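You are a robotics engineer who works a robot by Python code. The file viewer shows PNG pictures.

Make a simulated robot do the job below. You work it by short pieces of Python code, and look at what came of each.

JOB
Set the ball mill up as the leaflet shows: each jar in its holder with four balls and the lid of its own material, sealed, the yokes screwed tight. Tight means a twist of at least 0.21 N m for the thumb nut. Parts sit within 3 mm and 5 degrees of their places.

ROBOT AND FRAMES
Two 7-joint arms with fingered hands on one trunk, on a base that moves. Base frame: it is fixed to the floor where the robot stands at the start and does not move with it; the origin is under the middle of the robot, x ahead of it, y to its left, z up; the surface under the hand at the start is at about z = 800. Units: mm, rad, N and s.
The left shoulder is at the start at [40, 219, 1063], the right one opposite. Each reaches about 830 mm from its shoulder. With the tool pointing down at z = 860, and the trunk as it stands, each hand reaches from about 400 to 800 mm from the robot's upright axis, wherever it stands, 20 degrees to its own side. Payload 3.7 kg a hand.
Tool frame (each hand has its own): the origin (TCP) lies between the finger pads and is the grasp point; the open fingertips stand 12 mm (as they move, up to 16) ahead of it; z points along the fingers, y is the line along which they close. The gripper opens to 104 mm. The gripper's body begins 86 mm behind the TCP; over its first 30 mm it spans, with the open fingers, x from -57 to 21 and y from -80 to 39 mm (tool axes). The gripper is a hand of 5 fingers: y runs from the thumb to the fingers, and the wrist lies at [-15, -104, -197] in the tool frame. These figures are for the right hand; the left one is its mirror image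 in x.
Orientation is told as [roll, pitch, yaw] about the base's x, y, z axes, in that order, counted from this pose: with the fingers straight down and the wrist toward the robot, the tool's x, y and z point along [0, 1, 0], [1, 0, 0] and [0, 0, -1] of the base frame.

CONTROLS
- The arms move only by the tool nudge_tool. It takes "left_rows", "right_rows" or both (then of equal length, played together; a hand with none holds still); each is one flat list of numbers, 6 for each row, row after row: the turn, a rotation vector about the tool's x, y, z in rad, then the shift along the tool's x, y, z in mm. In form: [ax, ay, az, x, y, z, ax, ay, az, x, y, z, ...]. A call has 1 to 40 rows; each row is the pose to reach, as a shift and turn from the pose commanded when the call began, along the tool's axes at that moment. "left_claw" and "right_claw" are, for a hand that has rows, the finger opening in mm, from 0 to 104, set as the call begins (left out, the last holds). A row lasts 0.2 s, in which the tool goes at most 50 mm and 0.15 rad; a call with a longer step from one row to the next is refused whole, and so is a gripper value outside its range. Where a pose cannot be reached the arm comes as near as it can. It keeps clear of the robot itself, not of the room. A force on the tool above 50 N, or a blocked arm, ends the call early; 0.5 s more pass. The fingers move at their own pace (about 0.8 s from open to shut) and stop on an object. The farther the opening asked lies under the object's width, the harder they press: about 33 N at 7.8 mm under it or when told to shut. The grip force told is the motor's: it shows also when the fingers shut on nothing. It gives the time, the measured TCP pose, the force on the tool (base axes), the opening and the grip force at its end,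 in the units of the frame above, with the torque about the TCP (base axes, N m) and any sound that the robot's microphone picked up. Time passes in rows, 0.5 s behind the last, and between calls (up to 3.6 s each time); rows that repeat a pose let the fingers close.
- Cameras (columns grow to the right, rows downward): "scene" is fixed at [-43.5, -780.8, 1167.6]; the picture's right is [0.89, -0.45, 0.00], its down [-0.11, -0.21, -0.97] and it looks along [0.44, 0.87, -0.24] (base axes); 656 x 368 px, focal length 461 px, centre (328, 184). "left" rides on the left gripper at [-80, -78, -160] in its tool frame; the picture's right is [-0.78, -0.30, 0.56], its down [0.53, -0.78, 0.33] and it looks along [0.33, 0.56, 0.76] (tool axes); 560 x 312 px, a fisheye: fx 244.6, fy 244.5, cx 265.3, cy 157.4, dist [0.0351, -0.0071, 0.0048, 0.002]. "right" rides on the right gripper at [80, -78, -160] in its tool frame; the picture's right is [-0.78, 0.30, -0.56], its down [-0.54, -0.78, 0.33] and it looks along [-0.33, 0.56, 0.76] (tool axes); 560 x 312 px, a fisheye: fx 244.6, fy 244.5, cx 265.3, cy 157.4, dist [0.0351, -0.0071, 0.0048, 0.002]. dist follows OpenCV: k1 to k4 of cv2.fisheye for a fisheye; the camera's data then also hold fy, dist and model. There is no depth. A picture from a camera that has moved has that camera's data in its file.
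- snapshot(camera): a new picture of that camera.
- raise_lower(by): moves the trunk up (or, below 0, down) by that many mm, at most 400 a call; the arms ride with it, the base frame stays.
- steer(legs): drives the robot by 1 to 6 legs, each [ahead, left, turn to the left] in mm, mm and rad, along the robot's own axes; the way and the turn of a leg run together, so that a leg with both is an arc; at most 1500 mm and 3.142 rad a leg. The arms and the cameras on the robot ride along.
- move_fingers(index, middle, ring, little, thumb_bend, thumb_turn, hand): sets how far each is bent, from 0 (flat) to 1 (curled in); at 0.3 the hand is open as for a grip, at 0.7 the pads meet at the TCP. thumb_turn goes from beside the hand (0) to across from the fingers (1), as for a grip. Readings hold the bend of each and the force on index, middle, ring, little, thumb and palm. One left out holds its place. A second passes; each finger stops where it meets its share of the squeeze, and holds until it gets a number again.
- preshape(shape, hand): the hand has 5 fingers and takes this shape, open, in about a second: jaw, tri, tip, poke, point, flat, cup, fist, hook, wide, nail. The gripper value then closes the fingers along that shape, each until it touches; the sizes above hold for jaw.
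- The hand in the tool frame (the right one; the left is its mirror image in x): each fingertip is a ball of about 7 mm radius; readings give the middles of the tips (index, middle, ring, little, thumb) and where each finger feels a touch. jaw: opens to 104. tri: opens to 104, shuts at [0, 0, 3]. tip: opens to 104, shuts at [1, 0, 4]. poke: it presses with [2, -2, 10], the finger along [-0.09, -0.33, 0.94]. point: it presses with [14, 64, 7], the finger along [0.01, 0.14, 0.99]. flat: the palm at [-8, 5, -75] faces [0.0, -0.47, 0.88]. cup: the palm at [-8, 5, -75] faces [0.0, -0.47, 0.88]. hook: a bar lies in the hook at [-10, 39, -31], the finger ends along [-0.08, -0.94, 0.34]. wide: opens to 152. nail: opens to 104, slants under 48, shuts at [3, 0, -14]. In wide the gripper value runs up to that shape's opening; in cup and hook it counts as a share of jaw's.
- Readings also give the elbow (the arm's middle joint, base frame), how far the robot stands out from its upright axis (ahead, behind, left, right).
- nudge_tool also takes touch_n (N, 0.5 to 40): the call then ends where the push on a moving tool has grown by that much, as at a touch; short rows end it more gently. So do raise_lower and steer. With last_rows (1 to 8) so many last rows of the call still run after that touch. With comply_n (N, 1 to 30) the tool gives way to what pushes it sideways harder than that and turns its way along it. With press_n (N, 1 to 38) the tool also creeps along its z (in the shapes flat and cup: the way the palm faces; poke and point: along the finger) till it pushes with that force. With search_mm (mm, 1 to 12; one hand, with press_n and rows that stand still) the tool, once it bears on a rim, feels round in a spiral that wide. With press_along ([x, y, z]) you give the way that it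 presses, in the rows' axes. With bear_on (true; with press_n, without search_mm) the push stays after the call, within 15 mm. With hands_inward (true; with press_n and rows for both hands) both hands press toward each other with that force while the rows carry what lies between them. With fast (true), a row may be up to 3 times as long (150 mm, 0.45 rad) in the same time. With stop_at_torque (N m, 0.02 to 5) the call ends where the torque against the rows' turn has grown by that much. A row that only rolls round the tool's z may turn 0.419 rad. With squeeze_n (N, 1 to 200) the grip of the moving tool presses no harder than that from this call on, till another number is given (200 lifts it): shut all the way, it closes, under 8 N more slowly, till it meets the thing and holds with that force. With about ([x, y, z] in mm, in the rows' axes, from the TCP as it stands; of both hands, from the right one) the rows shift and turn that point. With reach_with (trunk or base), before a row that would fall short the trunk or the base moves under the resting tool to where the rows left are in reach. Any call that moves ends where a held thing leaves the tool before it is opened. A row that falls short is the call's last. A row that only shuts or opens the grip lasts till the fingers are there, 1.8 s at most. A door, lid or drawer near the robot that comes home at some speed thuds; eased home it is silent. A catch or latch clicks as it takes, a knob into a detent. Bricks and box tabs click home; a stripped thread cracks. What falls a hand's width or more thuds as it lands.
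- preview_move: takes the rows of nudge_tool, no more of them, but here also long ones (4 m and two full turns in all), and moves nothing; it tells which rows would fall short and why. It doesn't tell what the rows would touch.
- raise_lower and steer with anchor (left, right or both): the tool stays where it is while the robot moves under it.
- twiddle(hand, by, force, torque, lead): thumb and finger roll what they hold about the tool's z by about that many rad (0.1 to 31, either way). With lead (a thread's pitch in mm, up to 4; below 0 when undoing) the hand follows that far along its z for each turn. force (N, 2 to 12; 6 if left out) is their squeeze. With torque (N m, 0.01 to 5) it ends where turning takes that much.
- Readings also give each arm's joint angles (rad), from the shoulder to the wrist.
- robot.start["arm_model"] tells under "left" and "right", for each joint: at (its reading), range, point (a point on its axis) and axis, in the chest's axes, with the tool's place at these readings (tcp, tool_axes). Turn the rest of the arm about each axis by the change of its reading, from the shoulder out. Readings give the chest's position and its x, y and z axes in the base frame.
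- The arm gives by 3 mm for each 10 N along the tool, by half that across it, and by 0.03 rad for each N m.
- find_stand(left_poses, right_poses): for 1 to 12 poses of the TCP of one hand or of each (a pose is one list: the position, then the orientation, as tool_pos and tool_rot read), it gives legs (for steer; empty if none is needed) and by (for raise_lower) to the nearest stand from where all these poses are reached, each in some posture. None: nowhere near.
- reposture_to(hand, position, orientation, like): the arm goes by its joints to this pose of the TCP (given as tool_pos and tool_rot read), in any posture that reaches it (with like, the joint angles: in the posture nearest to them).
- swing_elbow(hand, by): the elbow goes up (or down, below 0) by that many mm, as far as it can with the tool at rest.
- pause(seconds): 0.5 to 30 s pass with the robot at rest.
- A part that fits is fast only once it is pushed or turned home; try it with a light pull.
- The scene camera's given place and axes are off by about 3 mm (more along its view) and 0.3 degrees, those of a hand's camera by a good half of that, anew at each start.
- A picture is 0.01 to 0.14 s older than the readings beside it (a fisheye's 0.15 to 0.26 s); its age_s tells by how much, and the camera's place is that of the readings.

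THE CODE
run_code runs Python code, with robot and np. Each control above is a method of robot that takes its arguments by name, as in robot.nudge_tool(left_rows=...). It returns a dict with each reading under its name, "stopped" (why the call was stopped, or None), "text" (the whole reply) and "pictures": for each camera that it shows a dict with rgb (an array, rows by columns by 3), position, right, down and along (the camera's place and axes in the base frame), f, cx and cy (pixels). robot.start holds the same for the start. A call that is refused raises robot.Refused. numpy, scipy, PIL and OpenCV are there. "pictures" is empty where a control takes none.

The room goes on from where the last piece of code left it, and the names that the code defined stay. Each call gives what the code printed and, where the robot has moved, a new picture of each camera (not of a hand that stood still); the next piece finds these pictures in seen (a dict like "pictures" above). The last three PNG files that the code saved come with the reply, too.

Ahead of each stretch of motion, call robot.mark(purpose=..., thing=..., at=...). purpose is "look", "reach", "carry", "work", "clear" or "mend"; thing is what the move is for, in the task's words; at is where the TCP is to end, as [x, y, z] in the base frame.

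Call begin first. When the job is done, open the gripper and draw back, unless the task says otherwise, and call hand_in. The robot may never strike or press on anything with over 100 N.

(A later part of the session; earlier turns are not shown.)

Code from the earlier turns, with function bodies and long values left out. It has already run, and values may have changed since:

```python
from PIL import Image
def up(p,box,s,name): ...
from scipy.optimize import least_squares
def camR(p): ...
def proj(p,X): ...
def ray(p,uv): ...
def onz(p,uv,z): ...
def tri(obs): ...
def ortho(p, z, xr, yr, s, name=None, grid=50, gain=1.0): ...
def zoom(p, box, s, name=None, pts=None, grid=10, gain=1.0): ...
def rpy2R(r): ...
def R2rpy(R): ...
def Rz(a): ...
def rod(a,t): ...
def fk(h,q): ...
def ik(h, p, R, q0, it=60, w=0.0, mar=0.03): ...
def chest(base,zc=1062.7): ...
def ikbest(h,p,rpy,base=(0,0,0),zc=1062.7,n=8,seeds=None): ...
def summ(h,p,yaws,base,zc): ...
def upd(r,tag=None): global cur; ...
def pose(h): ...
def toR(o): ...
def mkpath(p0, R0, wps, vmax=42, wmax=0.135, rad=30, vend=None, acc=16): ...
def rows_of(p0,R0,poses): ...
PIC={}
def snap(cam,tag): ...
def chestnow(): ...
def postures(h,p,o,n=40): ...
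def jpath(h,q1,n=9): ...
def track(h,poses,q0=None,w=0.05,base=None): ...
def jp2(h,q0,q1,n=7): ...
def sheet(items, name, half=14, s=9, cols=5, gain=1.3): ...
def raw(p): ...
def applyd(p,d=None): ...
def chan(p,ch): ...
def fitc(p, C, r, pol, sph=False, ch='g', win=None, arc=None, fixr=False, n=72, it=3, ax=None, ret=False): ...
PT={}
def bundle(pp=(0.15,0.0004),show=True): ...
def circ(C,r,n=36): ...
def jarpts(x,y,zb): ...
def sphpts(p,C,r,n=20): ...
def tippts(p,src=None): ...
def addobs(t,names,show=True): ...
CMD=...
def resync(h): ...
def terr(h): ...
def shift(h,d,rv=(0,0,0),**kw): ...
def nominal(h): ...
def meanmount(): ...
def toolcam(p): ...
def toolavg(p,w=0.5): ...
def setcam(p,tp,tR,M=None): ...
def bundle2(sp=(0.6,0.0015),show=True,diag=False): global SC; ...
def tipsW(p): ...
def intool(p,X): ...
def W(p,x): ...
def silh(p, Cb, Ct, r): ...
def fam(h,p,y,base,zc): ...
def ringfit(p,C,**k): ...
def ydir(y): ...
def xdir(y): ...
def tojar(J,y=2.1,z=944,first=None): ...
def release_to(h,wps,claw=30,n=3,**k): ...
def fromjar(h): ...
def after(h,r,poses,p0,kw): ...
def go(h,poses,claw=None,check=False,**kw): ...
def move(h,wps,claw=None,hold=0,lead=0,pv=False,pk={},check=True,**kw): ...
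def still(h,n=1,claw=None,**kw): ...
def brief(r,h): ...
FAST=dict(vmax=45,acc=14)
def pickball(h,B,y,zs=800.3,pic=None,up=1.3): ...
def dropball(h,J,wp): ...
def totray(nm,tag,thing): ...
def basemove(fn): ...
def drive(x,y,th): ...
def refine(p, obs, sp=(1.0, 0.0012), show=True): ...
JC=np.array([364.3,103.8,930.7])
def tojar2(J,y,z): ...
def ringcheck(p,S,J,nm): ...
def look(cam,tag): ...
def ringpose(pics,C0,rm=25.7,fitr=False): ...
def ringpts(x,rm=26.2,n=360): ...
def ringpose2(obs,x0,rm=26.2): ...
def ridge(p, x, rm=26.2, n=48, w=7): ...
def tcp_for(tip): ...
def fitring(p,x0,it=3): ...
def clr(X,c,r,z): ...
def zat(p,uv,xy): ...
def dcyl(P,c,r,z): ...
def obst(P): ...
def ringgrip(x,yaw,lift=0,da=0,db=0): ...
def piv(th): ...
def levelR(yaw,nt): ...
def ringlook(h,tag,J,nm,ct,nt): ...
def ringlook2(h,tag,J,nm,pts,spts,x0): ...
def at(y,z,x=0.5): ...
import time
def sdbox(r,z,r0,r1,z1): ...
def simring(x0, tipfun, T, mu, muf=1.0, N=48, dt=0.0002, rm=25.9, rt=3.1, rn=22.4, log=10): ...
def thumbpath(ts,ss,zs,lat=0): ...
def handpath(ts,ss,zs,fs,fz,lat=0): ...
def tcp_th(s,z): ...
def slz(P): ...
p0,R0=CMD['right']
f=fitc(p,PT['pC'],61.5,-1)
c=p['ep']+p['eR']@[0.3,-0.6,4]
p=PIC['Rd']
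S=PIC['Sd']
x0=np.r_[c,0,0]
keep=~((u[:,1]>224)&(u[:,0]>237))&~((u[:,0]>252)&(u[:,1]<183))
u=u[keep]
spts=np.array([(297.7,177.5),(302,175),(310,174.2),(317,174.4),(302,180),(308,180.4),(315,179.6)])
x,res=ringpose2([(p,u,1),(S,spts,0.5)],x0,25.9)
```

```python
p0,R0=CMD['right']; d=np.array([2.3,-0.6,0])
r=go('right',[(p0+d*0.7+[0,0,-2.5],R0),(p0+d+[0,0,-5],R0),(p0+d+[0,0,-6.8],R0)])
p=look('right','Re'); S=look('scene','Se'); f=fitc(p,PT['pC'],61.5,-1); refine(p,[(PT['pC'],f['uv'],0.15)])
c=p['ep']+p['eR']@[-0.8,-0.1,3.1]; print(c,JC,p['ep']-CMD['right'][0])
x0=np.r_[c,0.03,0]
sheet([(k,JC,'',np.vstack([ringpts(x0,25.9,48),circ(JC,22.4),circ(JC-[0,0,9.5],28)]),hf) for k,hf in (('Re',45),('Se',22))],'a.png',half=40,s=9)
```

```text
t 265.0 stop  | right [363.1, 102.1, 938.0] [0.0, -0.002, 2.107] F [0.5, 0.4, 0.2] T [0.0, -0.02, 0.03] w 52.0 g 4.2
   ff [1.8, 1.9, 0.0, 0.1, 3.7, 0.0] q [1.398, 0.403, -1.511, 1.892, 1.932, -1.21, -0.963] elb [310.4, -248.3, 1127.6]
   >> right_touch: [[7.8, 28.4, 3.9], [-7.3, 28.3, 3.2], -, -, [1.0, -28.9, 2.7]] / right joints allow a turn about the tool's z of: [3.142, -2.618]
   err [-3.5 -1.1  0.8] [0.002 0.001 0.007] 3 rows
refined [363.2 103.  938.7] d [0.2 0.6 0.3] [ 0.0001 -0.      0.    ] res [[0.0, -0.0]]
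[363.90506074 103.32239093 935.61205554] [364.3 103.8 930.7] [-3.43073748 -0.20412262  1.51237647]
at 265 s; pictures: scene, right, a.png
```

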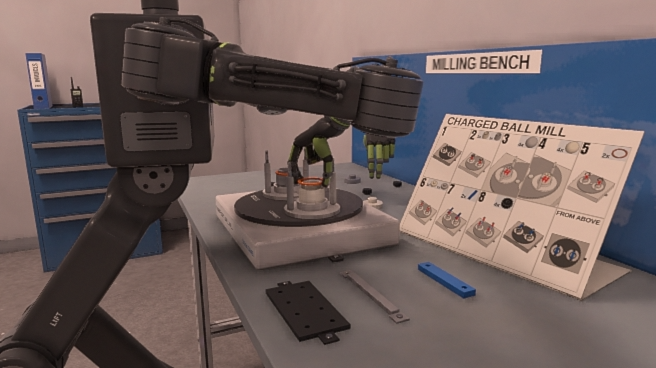

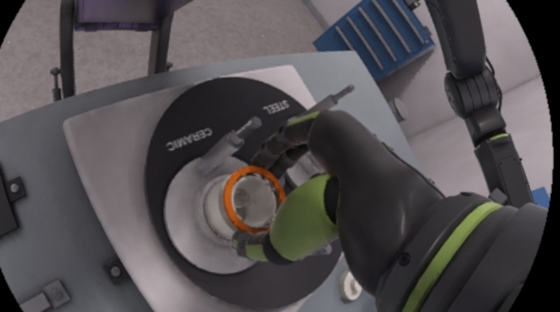

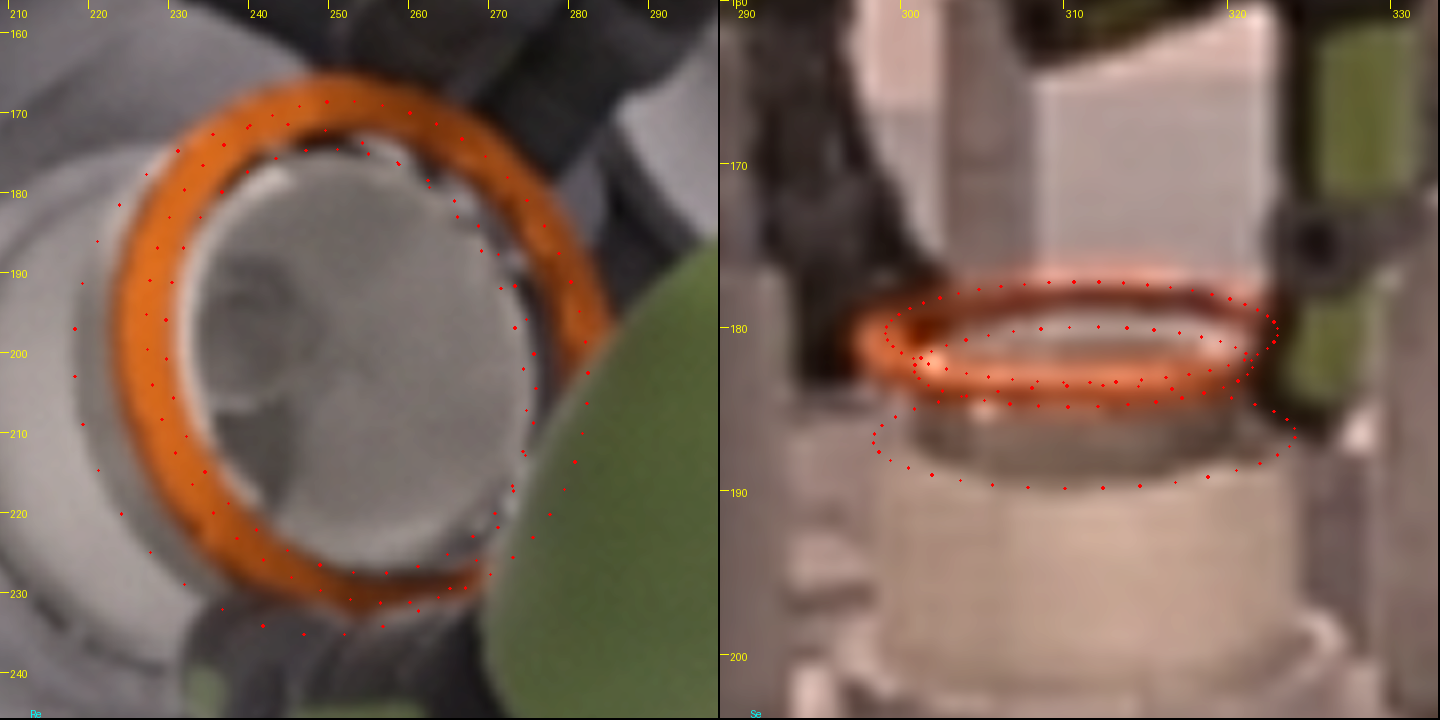

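```python
p0,R0=CMD['right']; d=np.array([0.4,0.4,0])
r=go('right',[(p0+d+[0,0,-2],R0),(p0+d+[0,0,-4],R0),(p0+d+[0,0,-6],R0)])
p=look('right','Rf0')
r=still('right',1,claw=62)
p=look('right','Rf'); S=look('scene','Sf'); f=fitc(p,PT['pC'],61.5,-1); refine(p,[(PT['pC'],f['uv'],0.15)])
sheet([(k,JC,'',circ(JC-[0,0,6.5],25.9),hf) for k,hf in (('Rf0',45),('Rf',45),('Sf',22))],'a.png',half=30,s=9)
```

```text
t 265.9 stop  | right [365.4, 102.9, 933.5] [0.0, -0.002, 2.107] F [-0.7, -0.8, 0.3] T [-0.01, 0.01, -0.01] w 52.3 g 3.6
   ff [2.0, 2.0, 0.1, 0.0, 3.0, 0.0] q [1.389, 0.401, -1.517, 1.883, 1.925, -1.206, -0.972] elb [309.3, -248.9, 1125.6]
   >> right_touch: [[8.8, 27.9, 4.2], [-7.1, 28.0, 4.3], -, -, [-0.5, -28.9, 3.4]] / right joints allow a turn about the tool's z of: [3.142, -2.618]
   err [-1.6 -0.7  2.3] [0.002 0.001 0.007] 3 rows
t 267.2 stop  | right [365.6, 102.7, 933.5] [0.0, -0.002, 2.107] F [-0.4, -0.3, 1.1] T [-0.02, 0.04, 0.0] w 62.7 g 0.0
   ff [0.1, 0.1, 0.0, 0.0, 0.0, 0.0] q [1.389, 0.403, -1.517, 1.885, 1.925, -1.206, -0.972] elb [309.3, -248.9, 1125.6]
   >> right_mean force: [-0.24, 0.28, -0.03] / right joints allow a turn about the tool's z of: [3.142, -2.618]
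   err [-1.4 -0.9  2.3] [0.002 0.001 0.007] 1 rows
refined [364.  102.5 933.2] d [-0.5 -0.4 -0.3] [-0.  0.  0.] res [[-0.0, -0.0]]
at 267 s; pictures: scene, right, a.png
```

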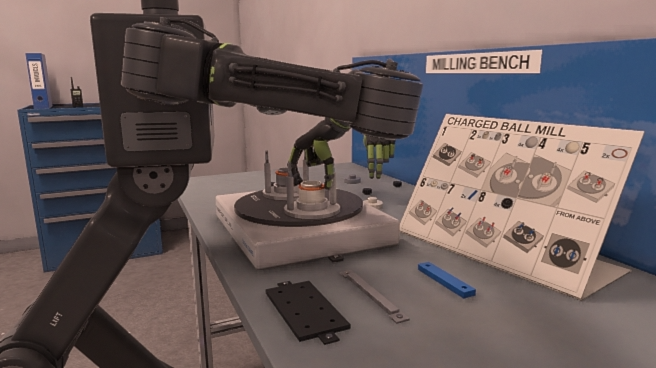

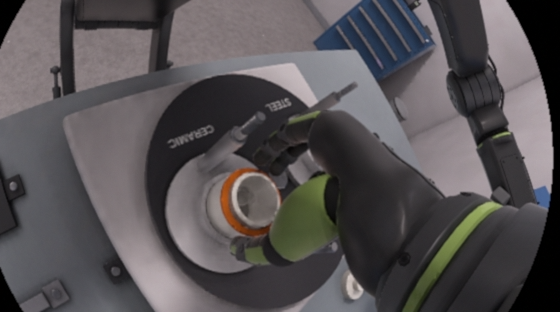

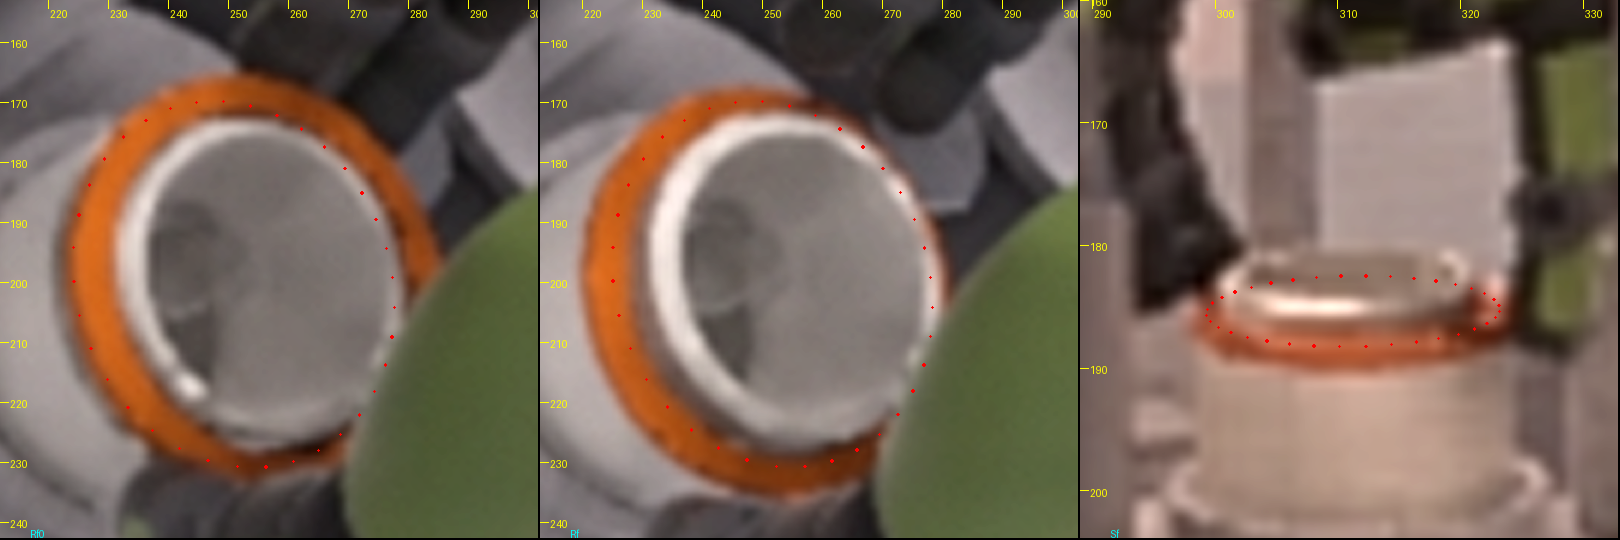

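```python
S=PIC['Sf']
def ony(p,uv,y):
    d=ray(p,uv); return p['position']+d*(y-p['position'][1])/d[1]
for uv in [(235,367),(205,272),(181,197)]: print('edge',onz(S,uv,800.3).round(0))
for nm,uv,y in [('torso front bottom',(211,160),60),('torso back bottom',(106,165),60),('waist centre',(152,180),90),('waist front',(187,185),100),('link front',(172,205),100),('link front2',(120,290),100),('torso top',(200,15),60)]: print(nm,ony(S,uv,y).round(0))
zoom(S,(0,0,330,368),3,'a.png',grid=20)
Image.fromarray(PIC['Rd']['rgb']).resize((1120,624),Image.BICUBIC).save('b.png')
```

```text
edge [  84. -267.  800.]
edge [113.  40. 800.]
edge [167. 610. 800.]
torso front bottom [ 143.   60. 1008.]
torso back bottom [ -31.   60. 1015.]
waist centre [ 41.  90. 975.]
waist front [103. 100. 956.]
link front [ 73. 100. 921.]
link front2 [-33. 100. 771.]
torso top [ 141.   60. 1259.]
at 267 s; pictures: a.png, b.png
```

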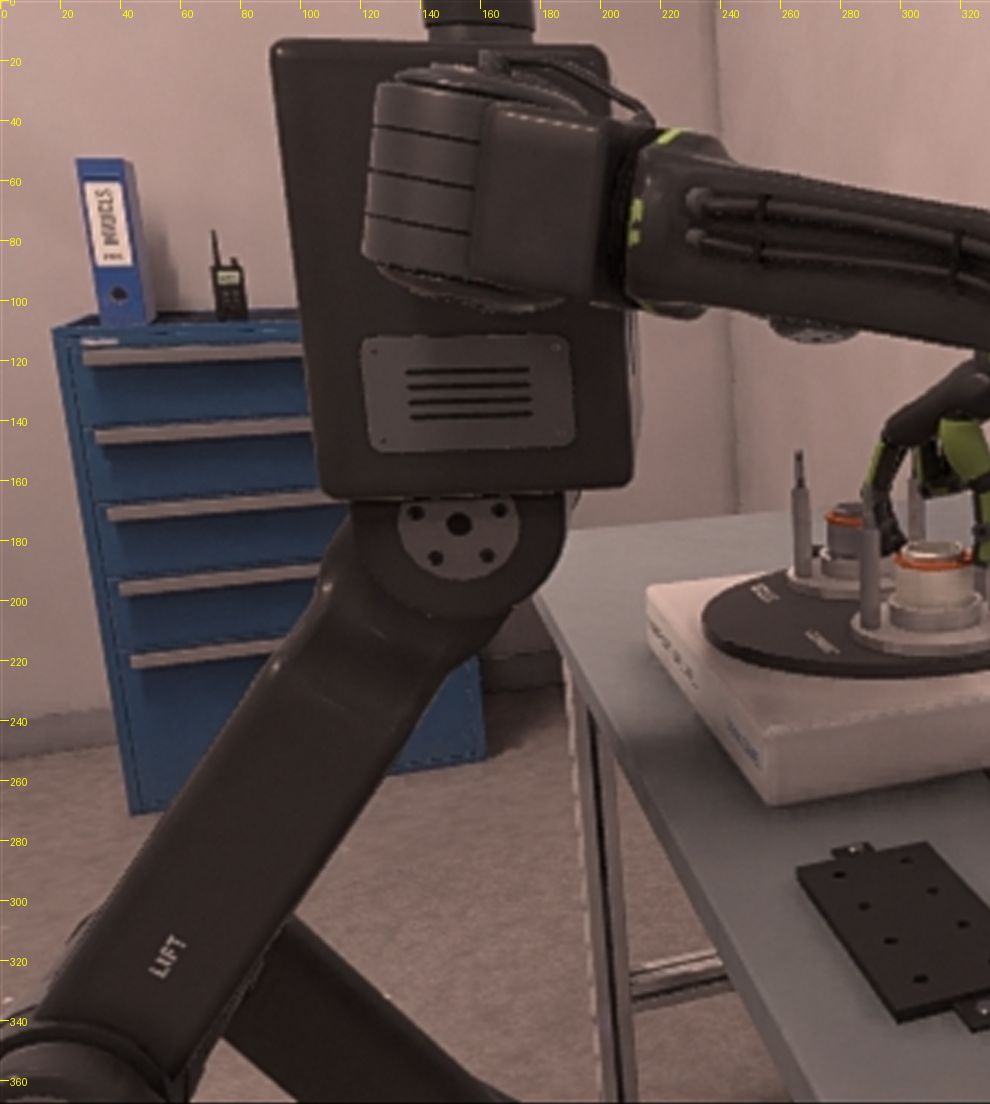

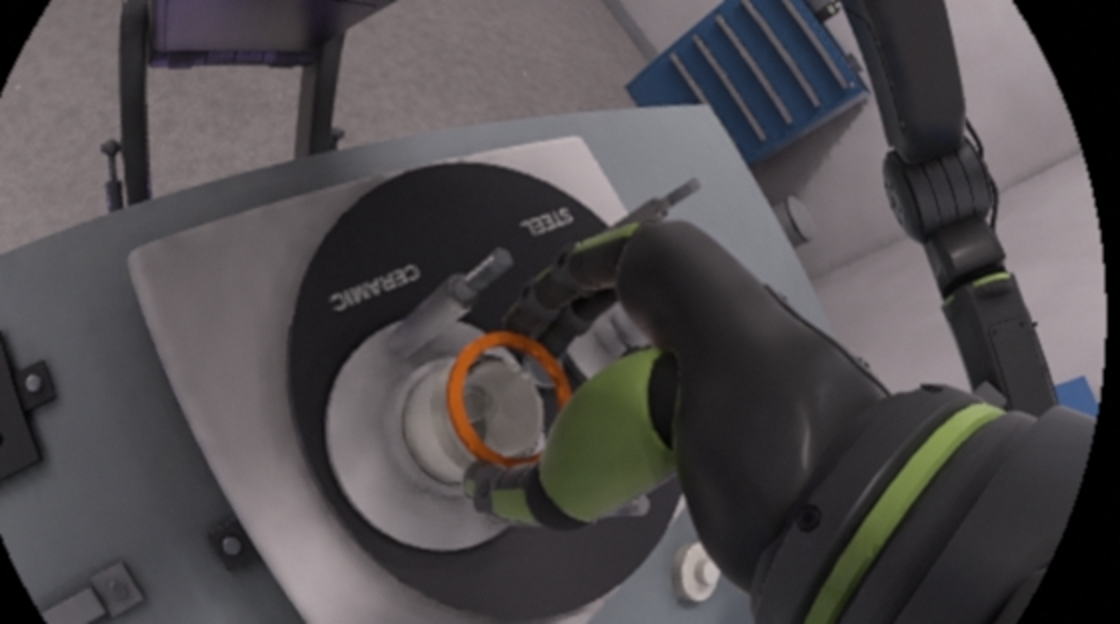

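```python
def reach(h,p,yaws,base,zc,mmin=0.06):
    ok=[]
    for y in yaws:
        R=toR(y); c,Rc=chest(base,zc); sh=c+Rc@np.array([39,218.4 if h=='left' else -220,0]); wr=np.array(p)+R@np.array([15 if h=='left' else -15,-104,-197]); d=np.linalg.norm(wr-sh)
        if d>606 or d<228: continue
        o=ikbest(h,p,(0,0,y),base,zc,seeds=[np.array([1.2,0.9,-1.1,1.8,1.8,-1.3,-0.5])])
        if o and o[0][0]>=mmin: ok.append(y)
    return ok
T=[('slid','left',(722,549,814),[-1.4,-1.0,-0.5,0]),('JS','left',(371,264,1020),[-2.15]),('JSlo','left',(371,264,935),[-2.15]),('JC','left',(364,104,935),[-2.15]),
   ('y2','left',(784,170,813),[-1.6]),('yS','left',(371,264,960),[-1.61]),('yShi','left',(371,264,1010),[-1.61]),('yCl','left',(364,104,960),[-1.61]),
   ('A','left',(680,386,812),[-2,-1.6,-1,-.5]),('B','left',(803,248,812),[-1.6,-1,-.5]),('C','left',(816,421,812),[-1.6,-1,-.5,0]),('D','left',(448,601,812),[-2,-1.6,-1,-.5]),
   ('Sn','left',(321,265,975),[-2.6,-2.1,-1.6,-1]),('Sf','left',(421,261,975),[-2.6,-2.1,-1.6,-1]),('Cn','left',(315,106,975),[-2.6,-2.1,-1.6,-1]),('Cf','left',(415,101,975),[-2.6,-2.1,-1.6,-1]),
   ('y1','right',(486,-195,813),[-0.03]),('yC','right',(364,104,960),[1.53]),('yChi','right',(364,104,1010),[1.53])]
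t0=time.time()
for base,zc in [((67,150,-0.248),1175),((67,150,-0.248),1110),((120,150,-0.248),1160),((120,100,-0.35),1160),((67,220,-0.248),1120),((67,280,-0.4),1120),((30,150,-0.1),1100),((0,150,0),1100),((60,300,-0.2),1120)]:
    print(base,zc,{n:reach(h,p,ys,base,zc) for n,h,p,ys in T})
print(time.time()-t0)
```

```text
(67, 150, -0.248) 1175 {'slid': [-0.5, 0], 'JS': [-2.15], 'JSlo': [-2.15], 'JC': [-2.15], 'y2': [], 'yS': [], 'yShi': [], 'yCl': [-1.61], 'A': [-1.6, -1, -0.5], 'B': [-0.5], 'C': [0], 'D': [-2, -1.6, -1, -0.5], 'Sn': [-2.6], 'Sf': [-2.6, -2.1, -1.6], 'Cn': [-2.6, -2.1], 'Cf': [-2.6, -2.1, -1.6, -1], 'y1': [-0.03], 'yC': [1.53], 'yChi': [1.53]}
(67, 150, -0.248) 1110 {'slid': [-0.5, 0], 'JS': [-2.15], 'JSlo': [-2.15], 'JC': [-2.15], 'y2': [], 'yS': [], 'yShi': [-1.61], 'yCl': [-1.61], 'A': [-2, -1.6, -1, -0.5], 'B': [-0.5], 'C': [-0.5, 0], 'D': [-2, -1.6, -1, -0.5], 'Sn': [-2.6], 'Sf': [-2.6, -2.1, -1.6], 'Cn': [-2.6, -2.1], 'Cf': [-2.6, -2.1, -1.6, -1], 'y1': [-0.03], 'yC': [1.53], 'yChi': [1.53]}
(120, 150, -0.248) 1160 {'slid': [-1.0, -0.5, 0], 'JS': [], 'JSlo': [], 'JC': [-2.15], 'y2': [], 'yS': [], 'yShi': [], 'yCl': [], 'A': [-2, -1.6, -1, -0.5], 'B': [-1, -0.5], 'C': [-1, -0.5, 0], 'D': [-2, -1.6, -1, -0.5], 'Sn': [], 'Sf': [-2.6, -2.1], 'Cn': [-2.6], 'Cf': [-2.6, -2.1, -1.6], 'y1': [-0.03], 'yC': [1.53], 'yChi': [1.53]}
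(120, 100, -0.35) 1160 {'slid': [-1.0, -0.5, 0], 'JS': [], 'JSlo': [], 'JC': [], 'y2': [-1.6], 'yS': [], 'yShi': [], 'yCl': [], 'A': [-2, -1.6, -1, -0.5], 'B': [-1, -0.5], 'C': [-0.5, 0], 'D': [-2, -1.6, -1, -0.5], 'Sn': [], 'Sf': [-2.6, -2.1], 'Cn': [], 'Cf': [-2.6, -2.1], 'y1': [-0.03], 'yC': [1.53], 'yChi': [1.53]}
(67, 220, -0.248) 1120 {'slid': [-1.0, -0.5, 0], 'JS': [-2.15], 'JSlo': [-2.15], 'JC': [-2.15], 'y2': [], 'yS': [], 'yShi': [-1.61], 'yCl': [-1.61], 'A': [-2, -1.6, -1, -0.5], 'B': [-0.5], 'C': [-0.5, 0], 'D': [-2, -1.6, -1, -0.5], 'Sn': [-2.6, -2.1], 'Sf': [-2.6, -2.1, -1.6], 'Cn': [-2.6, -2.1, -1.6, -1], 'Cf': [-2.6, -2.1, -1.6, -1], 'y1': [-0.03], 'yC': [1.53], 'yChi': [1.53]}
(67, 280, -0.4) 1120 {'slid': [-1.4, -1.0, -0.5, 0], 'JS': [-2.15], 'JSlo': [-2.15], 'JC': [-2.15], 'y2': [], 'yS': [], 'yShi': [], 'yCl': [-1.61], 'A': [-2, -1.6, -1, -0.5], 'B': [-1, -0.5], 'C': [-1, -0.5, 0], 'D': [-2, -1.6, -1, -0.5], 'Sn': [-2.6], 'Sf': [-2.6, -2.1, -1.6], 'Cn': [-2.6, -2.1, -1.6, -1], 'Cf': [-2.6, -2.1, -1.6, -1], 'y1': [-0.03], 'yC': [1.53], 'yChi': [1.53]}
(30, 150, -0.1) 1100 {'slid': [0], 'JS': [-2.15], 'JSlo': [-2.15], 'JC': [-2.15], 'y2': [], 'yS': [-1.61], 'yShi': [-1.61], 'yCl': [-1.61], 'A': [-1, -0.5], 'B': [], 'C': [], 'D': [-2, -1.6, -1, -0.5], 'Sn': [-2.6, -2.1, -1.6], 'Sf': [-2.6, -2.1, -1.6, -1], 'Cn': [-2.6, -2.1, -1.6, -1], 'Cf': [-2.6, -2.1, -1.6, -1], 'y1': [-0.03], 'yC': [1.53], 'yChi': [1.53]}
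(0, 150, 0) 1100 {'slid': [], 'JS': [-2.15], 'JSlo': [-2.15], 'JC': [-2.15], 'y2': [], 'yS': [-1.61], 'yShi': [-1.61], 'yCl': [-1.61], 'A': [-0.5], 'B': [], 'C': [], 'D': [-2, -1.6, -1, -0.5], 'Sn': [-2.6, -2.1, -1.6, -1], 'Sf': [-2.6, -2.1, -1.6, -1], 'Cn': [-2.6, -2.1, -1.6, -1], 'Cf': [-2.6, -2.1, -1.6, -1], 'y1': [-0.03], 'yC': [1.53], 'yChi': [1.53]}
(60, 300, -0.2) 1120 {'slid': [-1.0, -0.5, 0], 'JS': [-2.15], 'JSlo': [-2.15], 'JC': [-2.15], 'y2': [], 'yS': [-1.61], 'yShi': [-1.61], 'yCl': [-1.61], 'A': [-1.6, -1, -0.5], 'B': [], 'C': [-0.5, 0], 'D': [-2, -1.6, -1, -0.5], 'Sn': [-2.6, -2.1, -1.6], 'Sf': [-2.6, -2.1, -1.6, -1], 'Cn': [-2.6, -2.1, -1.6, -1], 'Cf': [-2.6, -2.1, -1.6, -1], 'y1': [-0.03], 'yC': [1.53], 'yChi': [1.53]}
6.32534122467041
at 267 s; pictures: none, as the robot has not moved
```

```python
p0,R0=CMD['right']; Y1=np.array([486.4,-194.7,810.]); 
wp=[((p0[0],p0[1],980),R0),((p0[0]-3,p0[1]-20,1015),R0),((400,-30,1005),None),((Y1[0],Y1[1],900),-0.03),((Y1[0],Y1[1],813),-0.03)]
move('right',wp,pv=True,pk=FAST)
ps=mkpath(p0,R0,wp,**FAST)
for (q,e,er,el),(pp,RR) in list(zip(track('right',ps),ps))[::3]: print(pp.round(0),q.round(2),round(e,1),round(er,3),el.round(0))
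for y in (-0.03,3.11):
    print(y); [print('  ',o) for o in postures('right',(Y1[0],Y1[1],813),y,n=30)[:8]]
```

```text
23 rows: every row is in reach
right fingertips at the last pose, as now bent (base frame): [[522.0, -188.0, 809.0], [522.0, -206.0, 809.0], [477.0, -220.0, 872.0], [476.0, -232.0, 877.0], [445.0, -195.0, 810.0]]
[367. 104. 940.] [ 1.39  0.39 -1.5   1.87  1.93 -1.22 -0.96] 0.0 0.0 [ 313. -247. 1126.]
[ 368.   72. 1013.] [ 1.49  0.49 -1.37  1.93  2.04 -1.32 -0.87] 0.0 0.0 [ 298. -273. 1158.]
[ 386.   14. 1009.] [ 1.47  0.74 -1.35  2.03  1.94 -1.21 -0.64] 0.0 0.0 [ 242. -327. 1157.]
[407. -42. 997.] [ 1.44  0.93 -1.35  2.09  1.78 -1.1  -0.38] 0.0 0.0 [ 189. -359. 1155.]
[431. -90. 967.] [ 1.38  1.05 -1.39  2.1   1.53 -0.99 -0.05] 0.0 0.0 [ 154. -373. 1148.]
[ 456. -137.  937.] [ 1.31  1.09 -1.41  2.09  1.22 -0.95  0.35] 0.0 0.0 [ 137. -377. 1139.]
[ 480. -183.  905.] [ 1.22  1.08 -1.4   2.02  0.92 -1.01  0.78] 0.0 0.0 [ 139. -374. 1123.]
[ 486. -195.  822.] [ 1.04  1.01 -1.44  1.89  0.7  -0.89  0.91] 0.0 0.0 [ 143. -364. 1088.]
-0.03
   (0.64, array([ 0.31,  0.6 , -0.37,  1.88,  0.52, -1.28,  0.28]), array([ 105., -265.,  930.]))
   (0.64, array([ 0.56,  0.87, -0.81,  1.88,  0.64, -1.08,  0.6 ]), array([ 115., -330., 1003.]))
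   (0.64, array([ 0.4 ,  0.73, -0.55,  1.88,  0.58, -1.19,  0.43]), array([ 107., -299.,  961.]))
   (0.64, array([ 0.97,  1.  , -1.37,  1.88,  0.68, -0.9 ,  0.88]), array([ 140., -360., 1076.]))
   (0.64, array([ 0.31,  0.58, -0.36,  1.88,  0.52, -1.28,  0.27]), array([ 105., -261.,  928.]))
   (0.64, array([ 0.46,  0.8 , -0.66,  1.88,  0.61, -1.14,  0.51]), array([ 110., -314.,  980.]))
   (0.6, array([ 1.43,  0.97, -1.97,  1.88,  0.65, -0.73,  1.18]), array([ 174., -365., 1144.]))
   (0.54, array([ 0.23,  0.18,  0.01,  1.88,  0.3 , -1.46, -0.15]), array([ 125., -151.,  879.]))
3.11
   (0.13, array([ 1.34,  0.34, -1.74,  0.82,  1.75, -1.86, -2.87]), array([ 318., -231., 1105.]))
   (0.1, array([ 1.45,  0.3 , -2.05,  0.82,  2.01, -1.75, -2.91]), array([ 328., -224., 1133.]))
   (0.09, array([ 1.57, -0.32,  2.42,  0.82,  0.61,  1.57, -0.43]), array([ 369.,  -65., 1161.]))
   (0.07, array([ 1.59, -0.29,  2.5 ,  0.82,  0.54,  1.55, -0.4 ]), array([ 369.,  -72., 1167.]))
   (0.06, array([ 1.26,  0.34, -1.53,  0.82, -1.57,  1.94,  0.28]), array([ 312., -231., 1086.]))
   (0.06, array([ 1.54, -0.34,  2.31,  0.82,  0.71,  1.59, -0.46]), array([ 368.,  -58., 1154.]))
   (0.05, array([ 1.25,  0.34, -1.51,  0.82, -1.59,  1.95,  0.28]), array([ 311., -230., 1084.]))
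   (0.05, array([ 1.59, -0.29,  2.52,  0.82,  0.52,  1.54, -0.39]), array([ 369.,  -73., 1168.]))
at 267 s; pictures: scene
```

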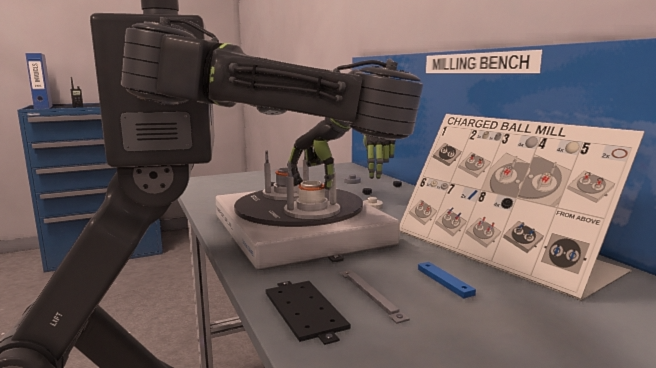

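```python
robot.mark(purpose='clear',thing='second seal ring',at=[Y1[0],Y1[1],925])
r=move('right',[((p0[0]-1,p0[1],980),R0),((p0[0]-3,p0[1]-20,1015),R0),((400,-30,1005),None),((Y1[0],Y1[1],925),-0.03)],pk=FAST)
p=look('left','Lt2'); S=look('scene','Sg'); look('right','Rg')
for z,rr in ((822,11),(812,28),(810,28)):
    f=fitc(p,np.r_[PT['clid'][:2],z],rr,-1,win=4); print(z,f['C'].round(2),round(f['r'],2),round(f['res'],2),f['n'])
print(p['ep'],CMD['left'][0])
sheet([('Lt2',PT['clid']-[0,0,10],'',np.vstack([circ(np.r_[PT['clid'][:2],822],11),circ(np.r_[PT['clid'][:2],812],28),circ(np.r_[PT['clid'][:2],800.3],28)]),35),('Sg',PT['clid']-[0,0,10],'',np.vstack([circ(np.r_[PT['clid'][:2],822],11),circ(np.r_[PT['clid'][:2],812],28),circ(np.r_[PT['clid'][:2],800.3],28)]),15),('Sg',PT['slid']-[0,0,10],'',None,15),('Sg',JC,'',None,25)],'a.png',half=30,s=9,cols=2,gain=1.0)
```

```text
t 272.5 stop  | right [484.5, -197.6, 924.5] [0.003, 0.005, -0.025] F [-0.1, -0.6, 0.4] T [0.02, 0.01, -0.01] w 62.7 g 0.0
   ff [0.1, 0.1, 0.0, 0.1, 0.0, 0.1] q [1.405, 1.094, -1.553, 2.019, 0.97, -1.019, 0.86] elb [137.1, -378.6, 1151.4]
   >> right joints allow a turn about the tool's z of: [2.269, -3.491]
   err [-1.9 -2.9 -0.5] [0.003 0.005 0.005] 21 rows
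822 [622.17 263.22 822.  ] 11.55 0.13 0.6805555555555556
812 [621.88 263.56 812.  ] 27.93 0.12 1.0
810 [622.22 262.72 810.  ] 28.15 0.12 1.0
[622.90771914 266.32431516 902.19230707] [622. 263. 900.]
at 273 s; pictures: scene, right, a.png
```

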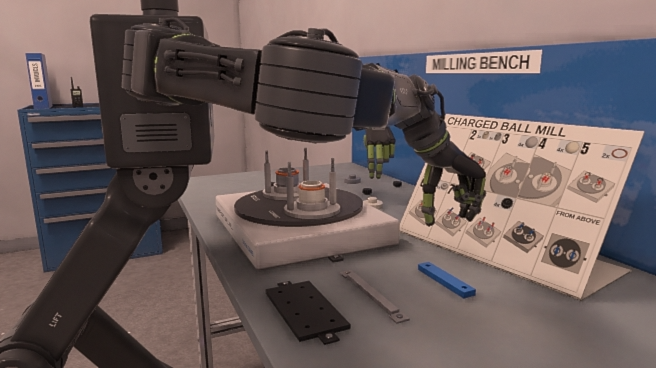

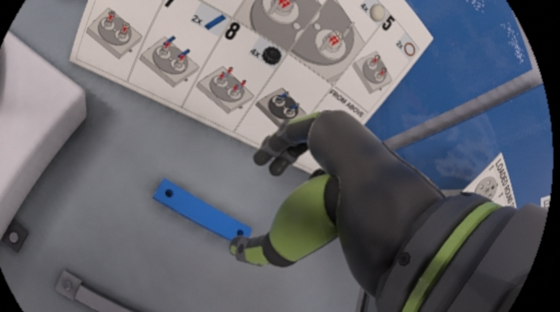

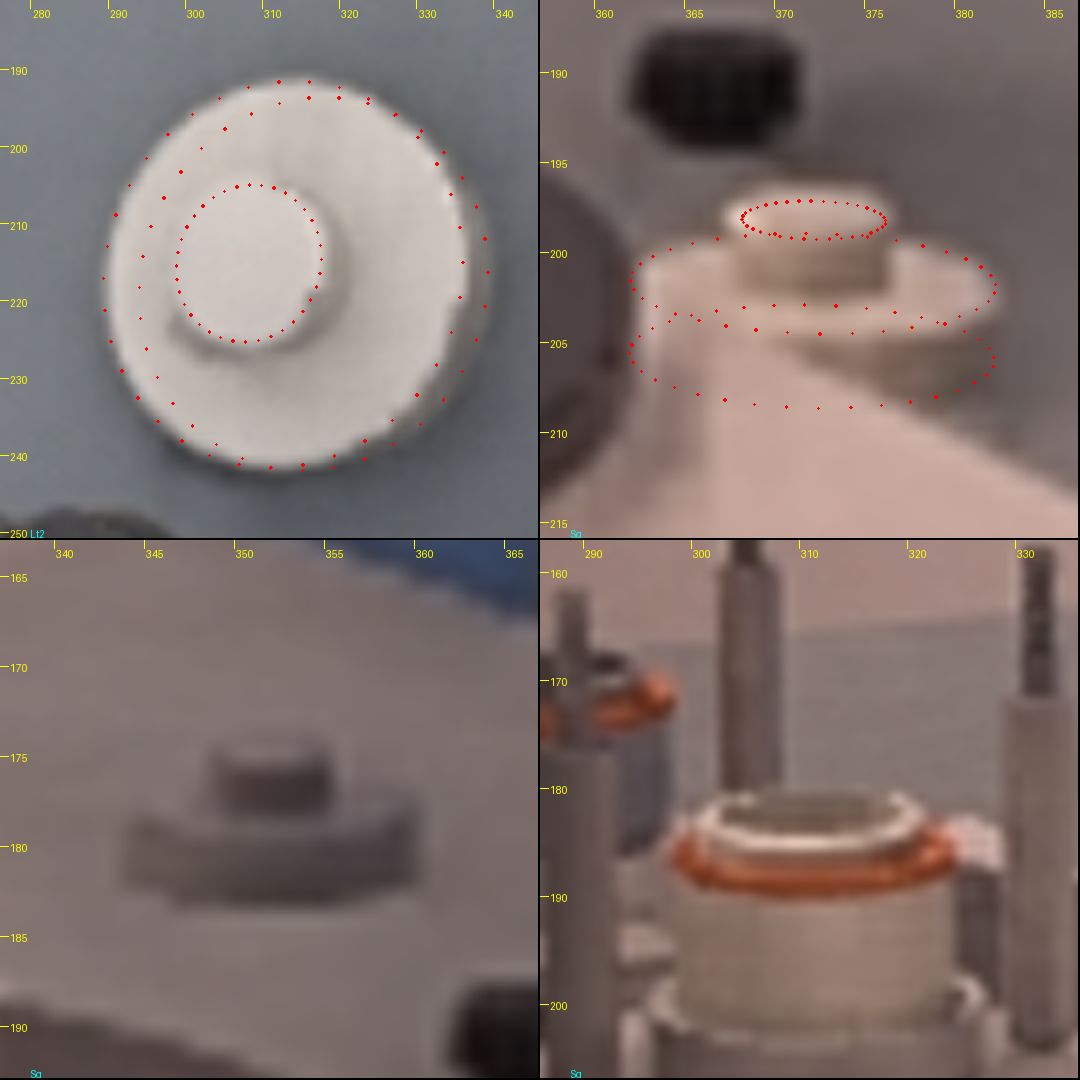

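```python
robot.mark(purpose='reach',thing='ceramic lid',at=[622,263.3,812.6])
R0=CMD['left'][1]; q=np.array([621.2,260.6])+0.7*ydir(-2.0)[:2]
r=move('left',[(np.r_[q,840],R0),(np.r_[q,818],R0)],pk=dict(vmax=35,acc=12,vend=6))
p=look('left','Lu'); f=fitc(p,np.array([622,263.3,811.7]),28,-1,win=3,fixr=True); print(f['C'].round(2),f['res'],f['n'],intool(p,f['C']).round(1)); f2=fitc(p,np.array([622,263.3,822.5]),11.8,-1,win=2.5); print(f2['C'].round(2),f2['r'],intool(p,f2['C']).round(1))
sheet([('Lu',f['C'],'',np.vstack([circ(f['C'],28),circ(f2['C'],f2['r'])]),45)],'a.png',half=40,s=9,gain=1.0)
```

```text
t 274.2 stop  | left [621.8, 263.3, 820.3] [0.001, 0.003, -2.0] F [-0.3, -1.1, 0.0] T [0.02, 0.0, 0.06] w 69.8 g 0.0
   ff [0.0, 0.0, 0.0, 0.0, 0.1, 0.0] q [1.042, 0.73, -1.124, 1.101, 1.838, -1.405, -1.538] elb [417.1, 489.7, 1062.4]
   >> left joints allow a turn about the tool's z of: [1.571, -4.189]
   err [0.9 3.3 2.3] [ 0.002 -0.002 -0.   ] 6 rows
[622.12 263.75 811.7 ] 0.16363971512812014 0.9722222222222222 [-0.2 -0.3  8.4]
[622.02 263.14 822.5 ] 11.723435885320992 [-0.   0.3 -2.4]
at 274 s; pictures: scene, left, a.png
```

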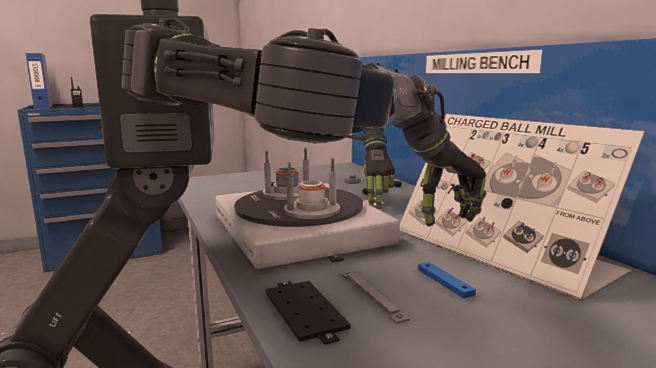

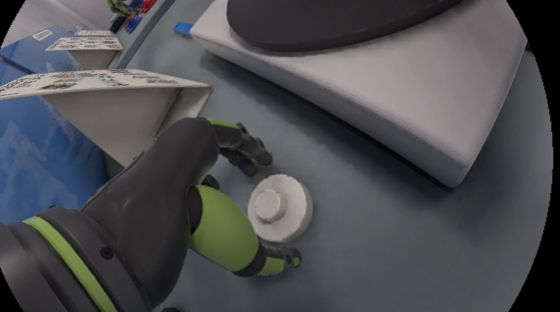

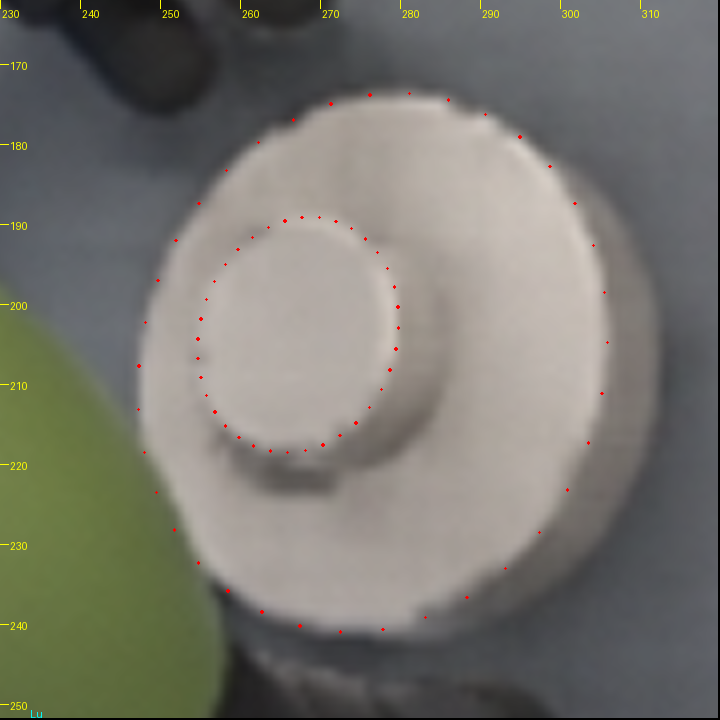

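```python
p0,R0=CMD['left']
r=go('left',[(p0+[0,0,-z],R0) for z in (3,5.5,7.3)],touch_n=2)
r=still('left',2,claw=35,squeeze_n=7)
r=still('left',1,claw=35,squeeze_n=11)
p=look('left','Lv'); f=fitc(p,np.array([622,263.3,811.7]),28,-1,win=3,fixr=True); print(f['C'].round(2),f['res'],f['n'],intool(p,f['C']).round(1)); f2=fitc(p,np.array([622,263.3,822.5]),11.8,-1,win=2.5); print(f2['C'].round(2),f2['r'],intool(p,f2['C']).round(1))
LID=intool(p,f['C']); LIDK=intool(p,f2['C'])
sheet([('Lv',f['C'],'',np.vstack([circ(f['C'],28),circ(f2['C'],f2['r'])]),45)],'a.png',half=40,s=9,gain=1.0)
```

```text
t 275.3 stop  | left [621.4, 262.4, 812.4] [0.001, 0.003, -2.0] F [0.4, -0.2, -0.4] T [0.04, -0.02, 0.06] w 69.8 g 0.1
   ff [0.0, 0.0, 0.1, 0.0, 0.0, 0.0] q [1.031, 0.723, -1.126, 1.091, 1.834, -1.396, -1.548] elb [418.4, 485.7, 1054.7]
   >> left joints allow a turn about the tool's z of: [1.571, -4.189]
   err [0.5 2.4 1.7] [ 0.002 -0.002 -0.   ] 3 rows
t 276.8 stop  | left [621.9, 262.7, 812.7] [0.001, 0.003, -2.0] F [-0.3, 0.4, 0.3] T [0.0, 0.01, -0.01] w 48.9 g 7.3
   ff [3.3, 3.4, 0.0, 0.0, 6.7, 0.0] q [1.031, 0.721, -1.124, 1.089, 1.834, -1.398, -1.55] elb [418.2, 487.4, 1054.6]
   >> left_mean force: [-0.03, 0.06, 0.06] / left_touch: [[-7.7, 26.1, 4.3], [6.8, 27.1, 4.4], -, -, [-0.1, -28.3, 2.7]] / left joints allow a turn about the tool's z of: [1.571, -4.189]
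   err [1.  2.7 2. ] [ 0.002 -0.002 -0.   ] 2 rows
t 277.4 stop  | left [621.8, 262.8, 812.6] [0.001, 0.003, -2.0] F [-0.4, -1.1, 0.0] T [-0.03, 0.02, 0.01] w 48.1 g 11.3
   ff [5.9, 5.9, 0.0, 0.0, 11.3, 0.1] q [1.031, 0.721, -1.124, 1.089, 1.834, -1.398, -1.55] elb [421.2, 485.8, 1056.2]
   >> left_mean force: [-0.09, 0.27, 0.32] / left_touch: [[-7.4, 26.5, 4.8], [6.9, 27.1, 5.2], -, -, [-1.0, -28.7, 3.0]] / left joints allow a turn about the tool's z of: [1.571, -4.189]
   err [0.9 2.8 1.9] [ 0.002 -0.002 -0.   ] 1 rows
[622.22 263.49 811.7 ] 0.12983164248862877 0.7083333333333334 [-0.1 -0.8  0.8]
[622.08 263.01 822.5 ] 11.72100208141583 [  0.   -0.4 -10. ]
at 277 s; pictures: scene, left, a.png
```

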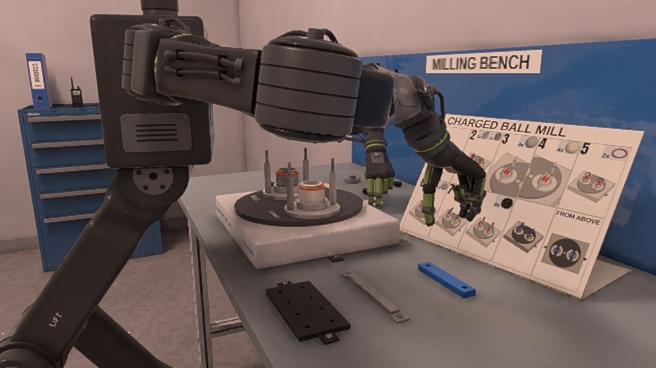

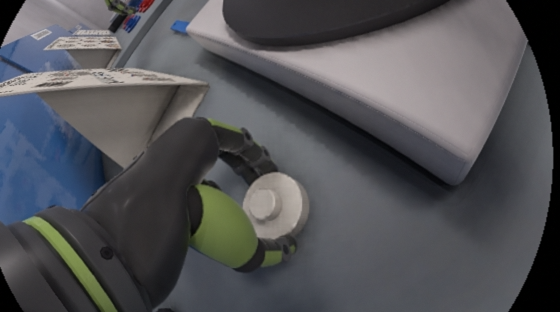

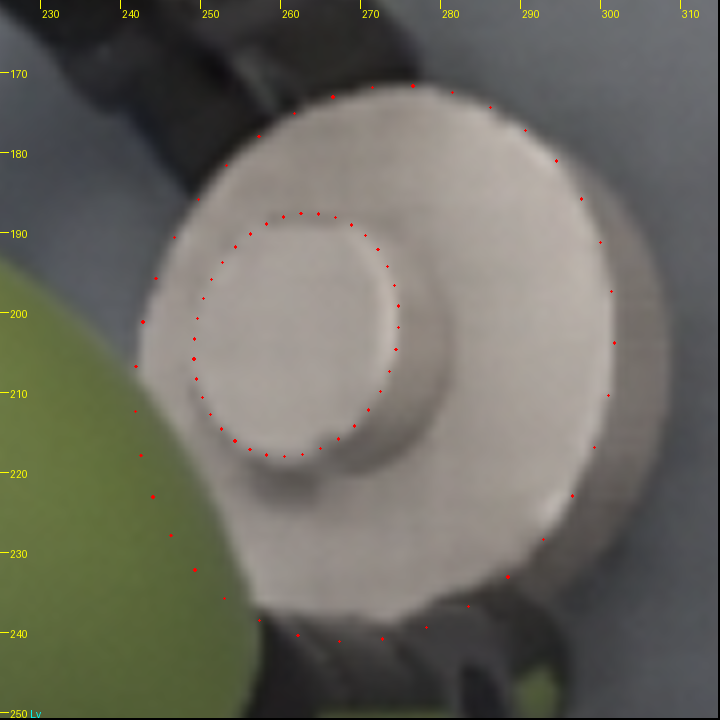

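```python
robot.mark(purpose='carry',thing='ceramic lid',at=[JC[0],JC[1],939])
p0,R0=CMD['left']; t=JC[:2]-np.array([0.8,2.0])+0.7*ydir(-2.15)[:2]
r=move('left',[(p0+[0,0,70],R0),((540,215,1000),None),((t[0]+12,t[1]+12,1025),-2.15),((t[0],t[1],990),-2.15),((t[0],t[1],949),-2.15)],pk=dict(vmax=42,acc=12,vend=7))
p=look('left','Lw'); S=look('scene','Sw'); f=fitc(p,PT['pC'],61.5,-1); print(f['res'],f['n']); refine(p,[(PT['pC'],f['uv'],0.15)])
c=W(p,LID) if 'W' in dir() else None
c=p['ep']+p['eR']@LID; f=fitc(p,c,28,0,win=2,fixr=True); k=p['ep']+p['eR']@LIDK; f2=fitc(p,k,11.72,-1,win=2,fixr=True); print(c,f['C'],k,f2['C'],JC,p['ep']-CMD['left'][0])
sheet([(k_,JC+[0,0,10],'',np.vstack([circ(c,28),circ(c-[0,0,11.4],28),circ(k,11.72),circ(JC-[0,0,6.8],25.9)]),hf) for k_,hf in (('Lw',45),('Sw',22))],'a.png',half=40,s=9,gain=1.1)
```

```text
t 280.9 stop  | left [363.8, 100.7, 948.9] [-0.007, 0.005, -2.151] F [-0.9, 0.5, -0.1] T [0.0, 0.01, 0.0] w 47.7 g 11.1
   ff [5.8, 5.4, 0.0, 0.0, 10.6, 0.1] q [1.18, 0.67, -1.243, 2.161, 1.658, -1.234, -0.503] elb [442.1, 469.7, 1087.1]
   >> left_touch: [[-7.0, 26.1, 3.9], [8.2, 27.3, 4.4], -, -, [0.0, -28.4, 2.2]] / left joints allow a turn about the tool's z of: [3.142, -1.047]
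   err [ 0.7 -0.5 -0.1] [ 0.008  0.003 -0.001] 16 rows
0.14613571901170275 0.6111111111111112
refined [364.  101.9 949.2] d [ 0.2  0.4 -0.2] [ 0. -0. -0.] res [[0.0, 0.0]]
[364.37432075 102.60762615 948.43919302] [364.88164871 102.27000977 948.43919302] [364.21599898 102.10849535 959.23786145] [364.94473588 101.81988392 959.23786145] [364.3 103.8 930.7] [0.8524352  0.6468314  0.22878691]
at 281 s; pictures: scene, left, a.png
```

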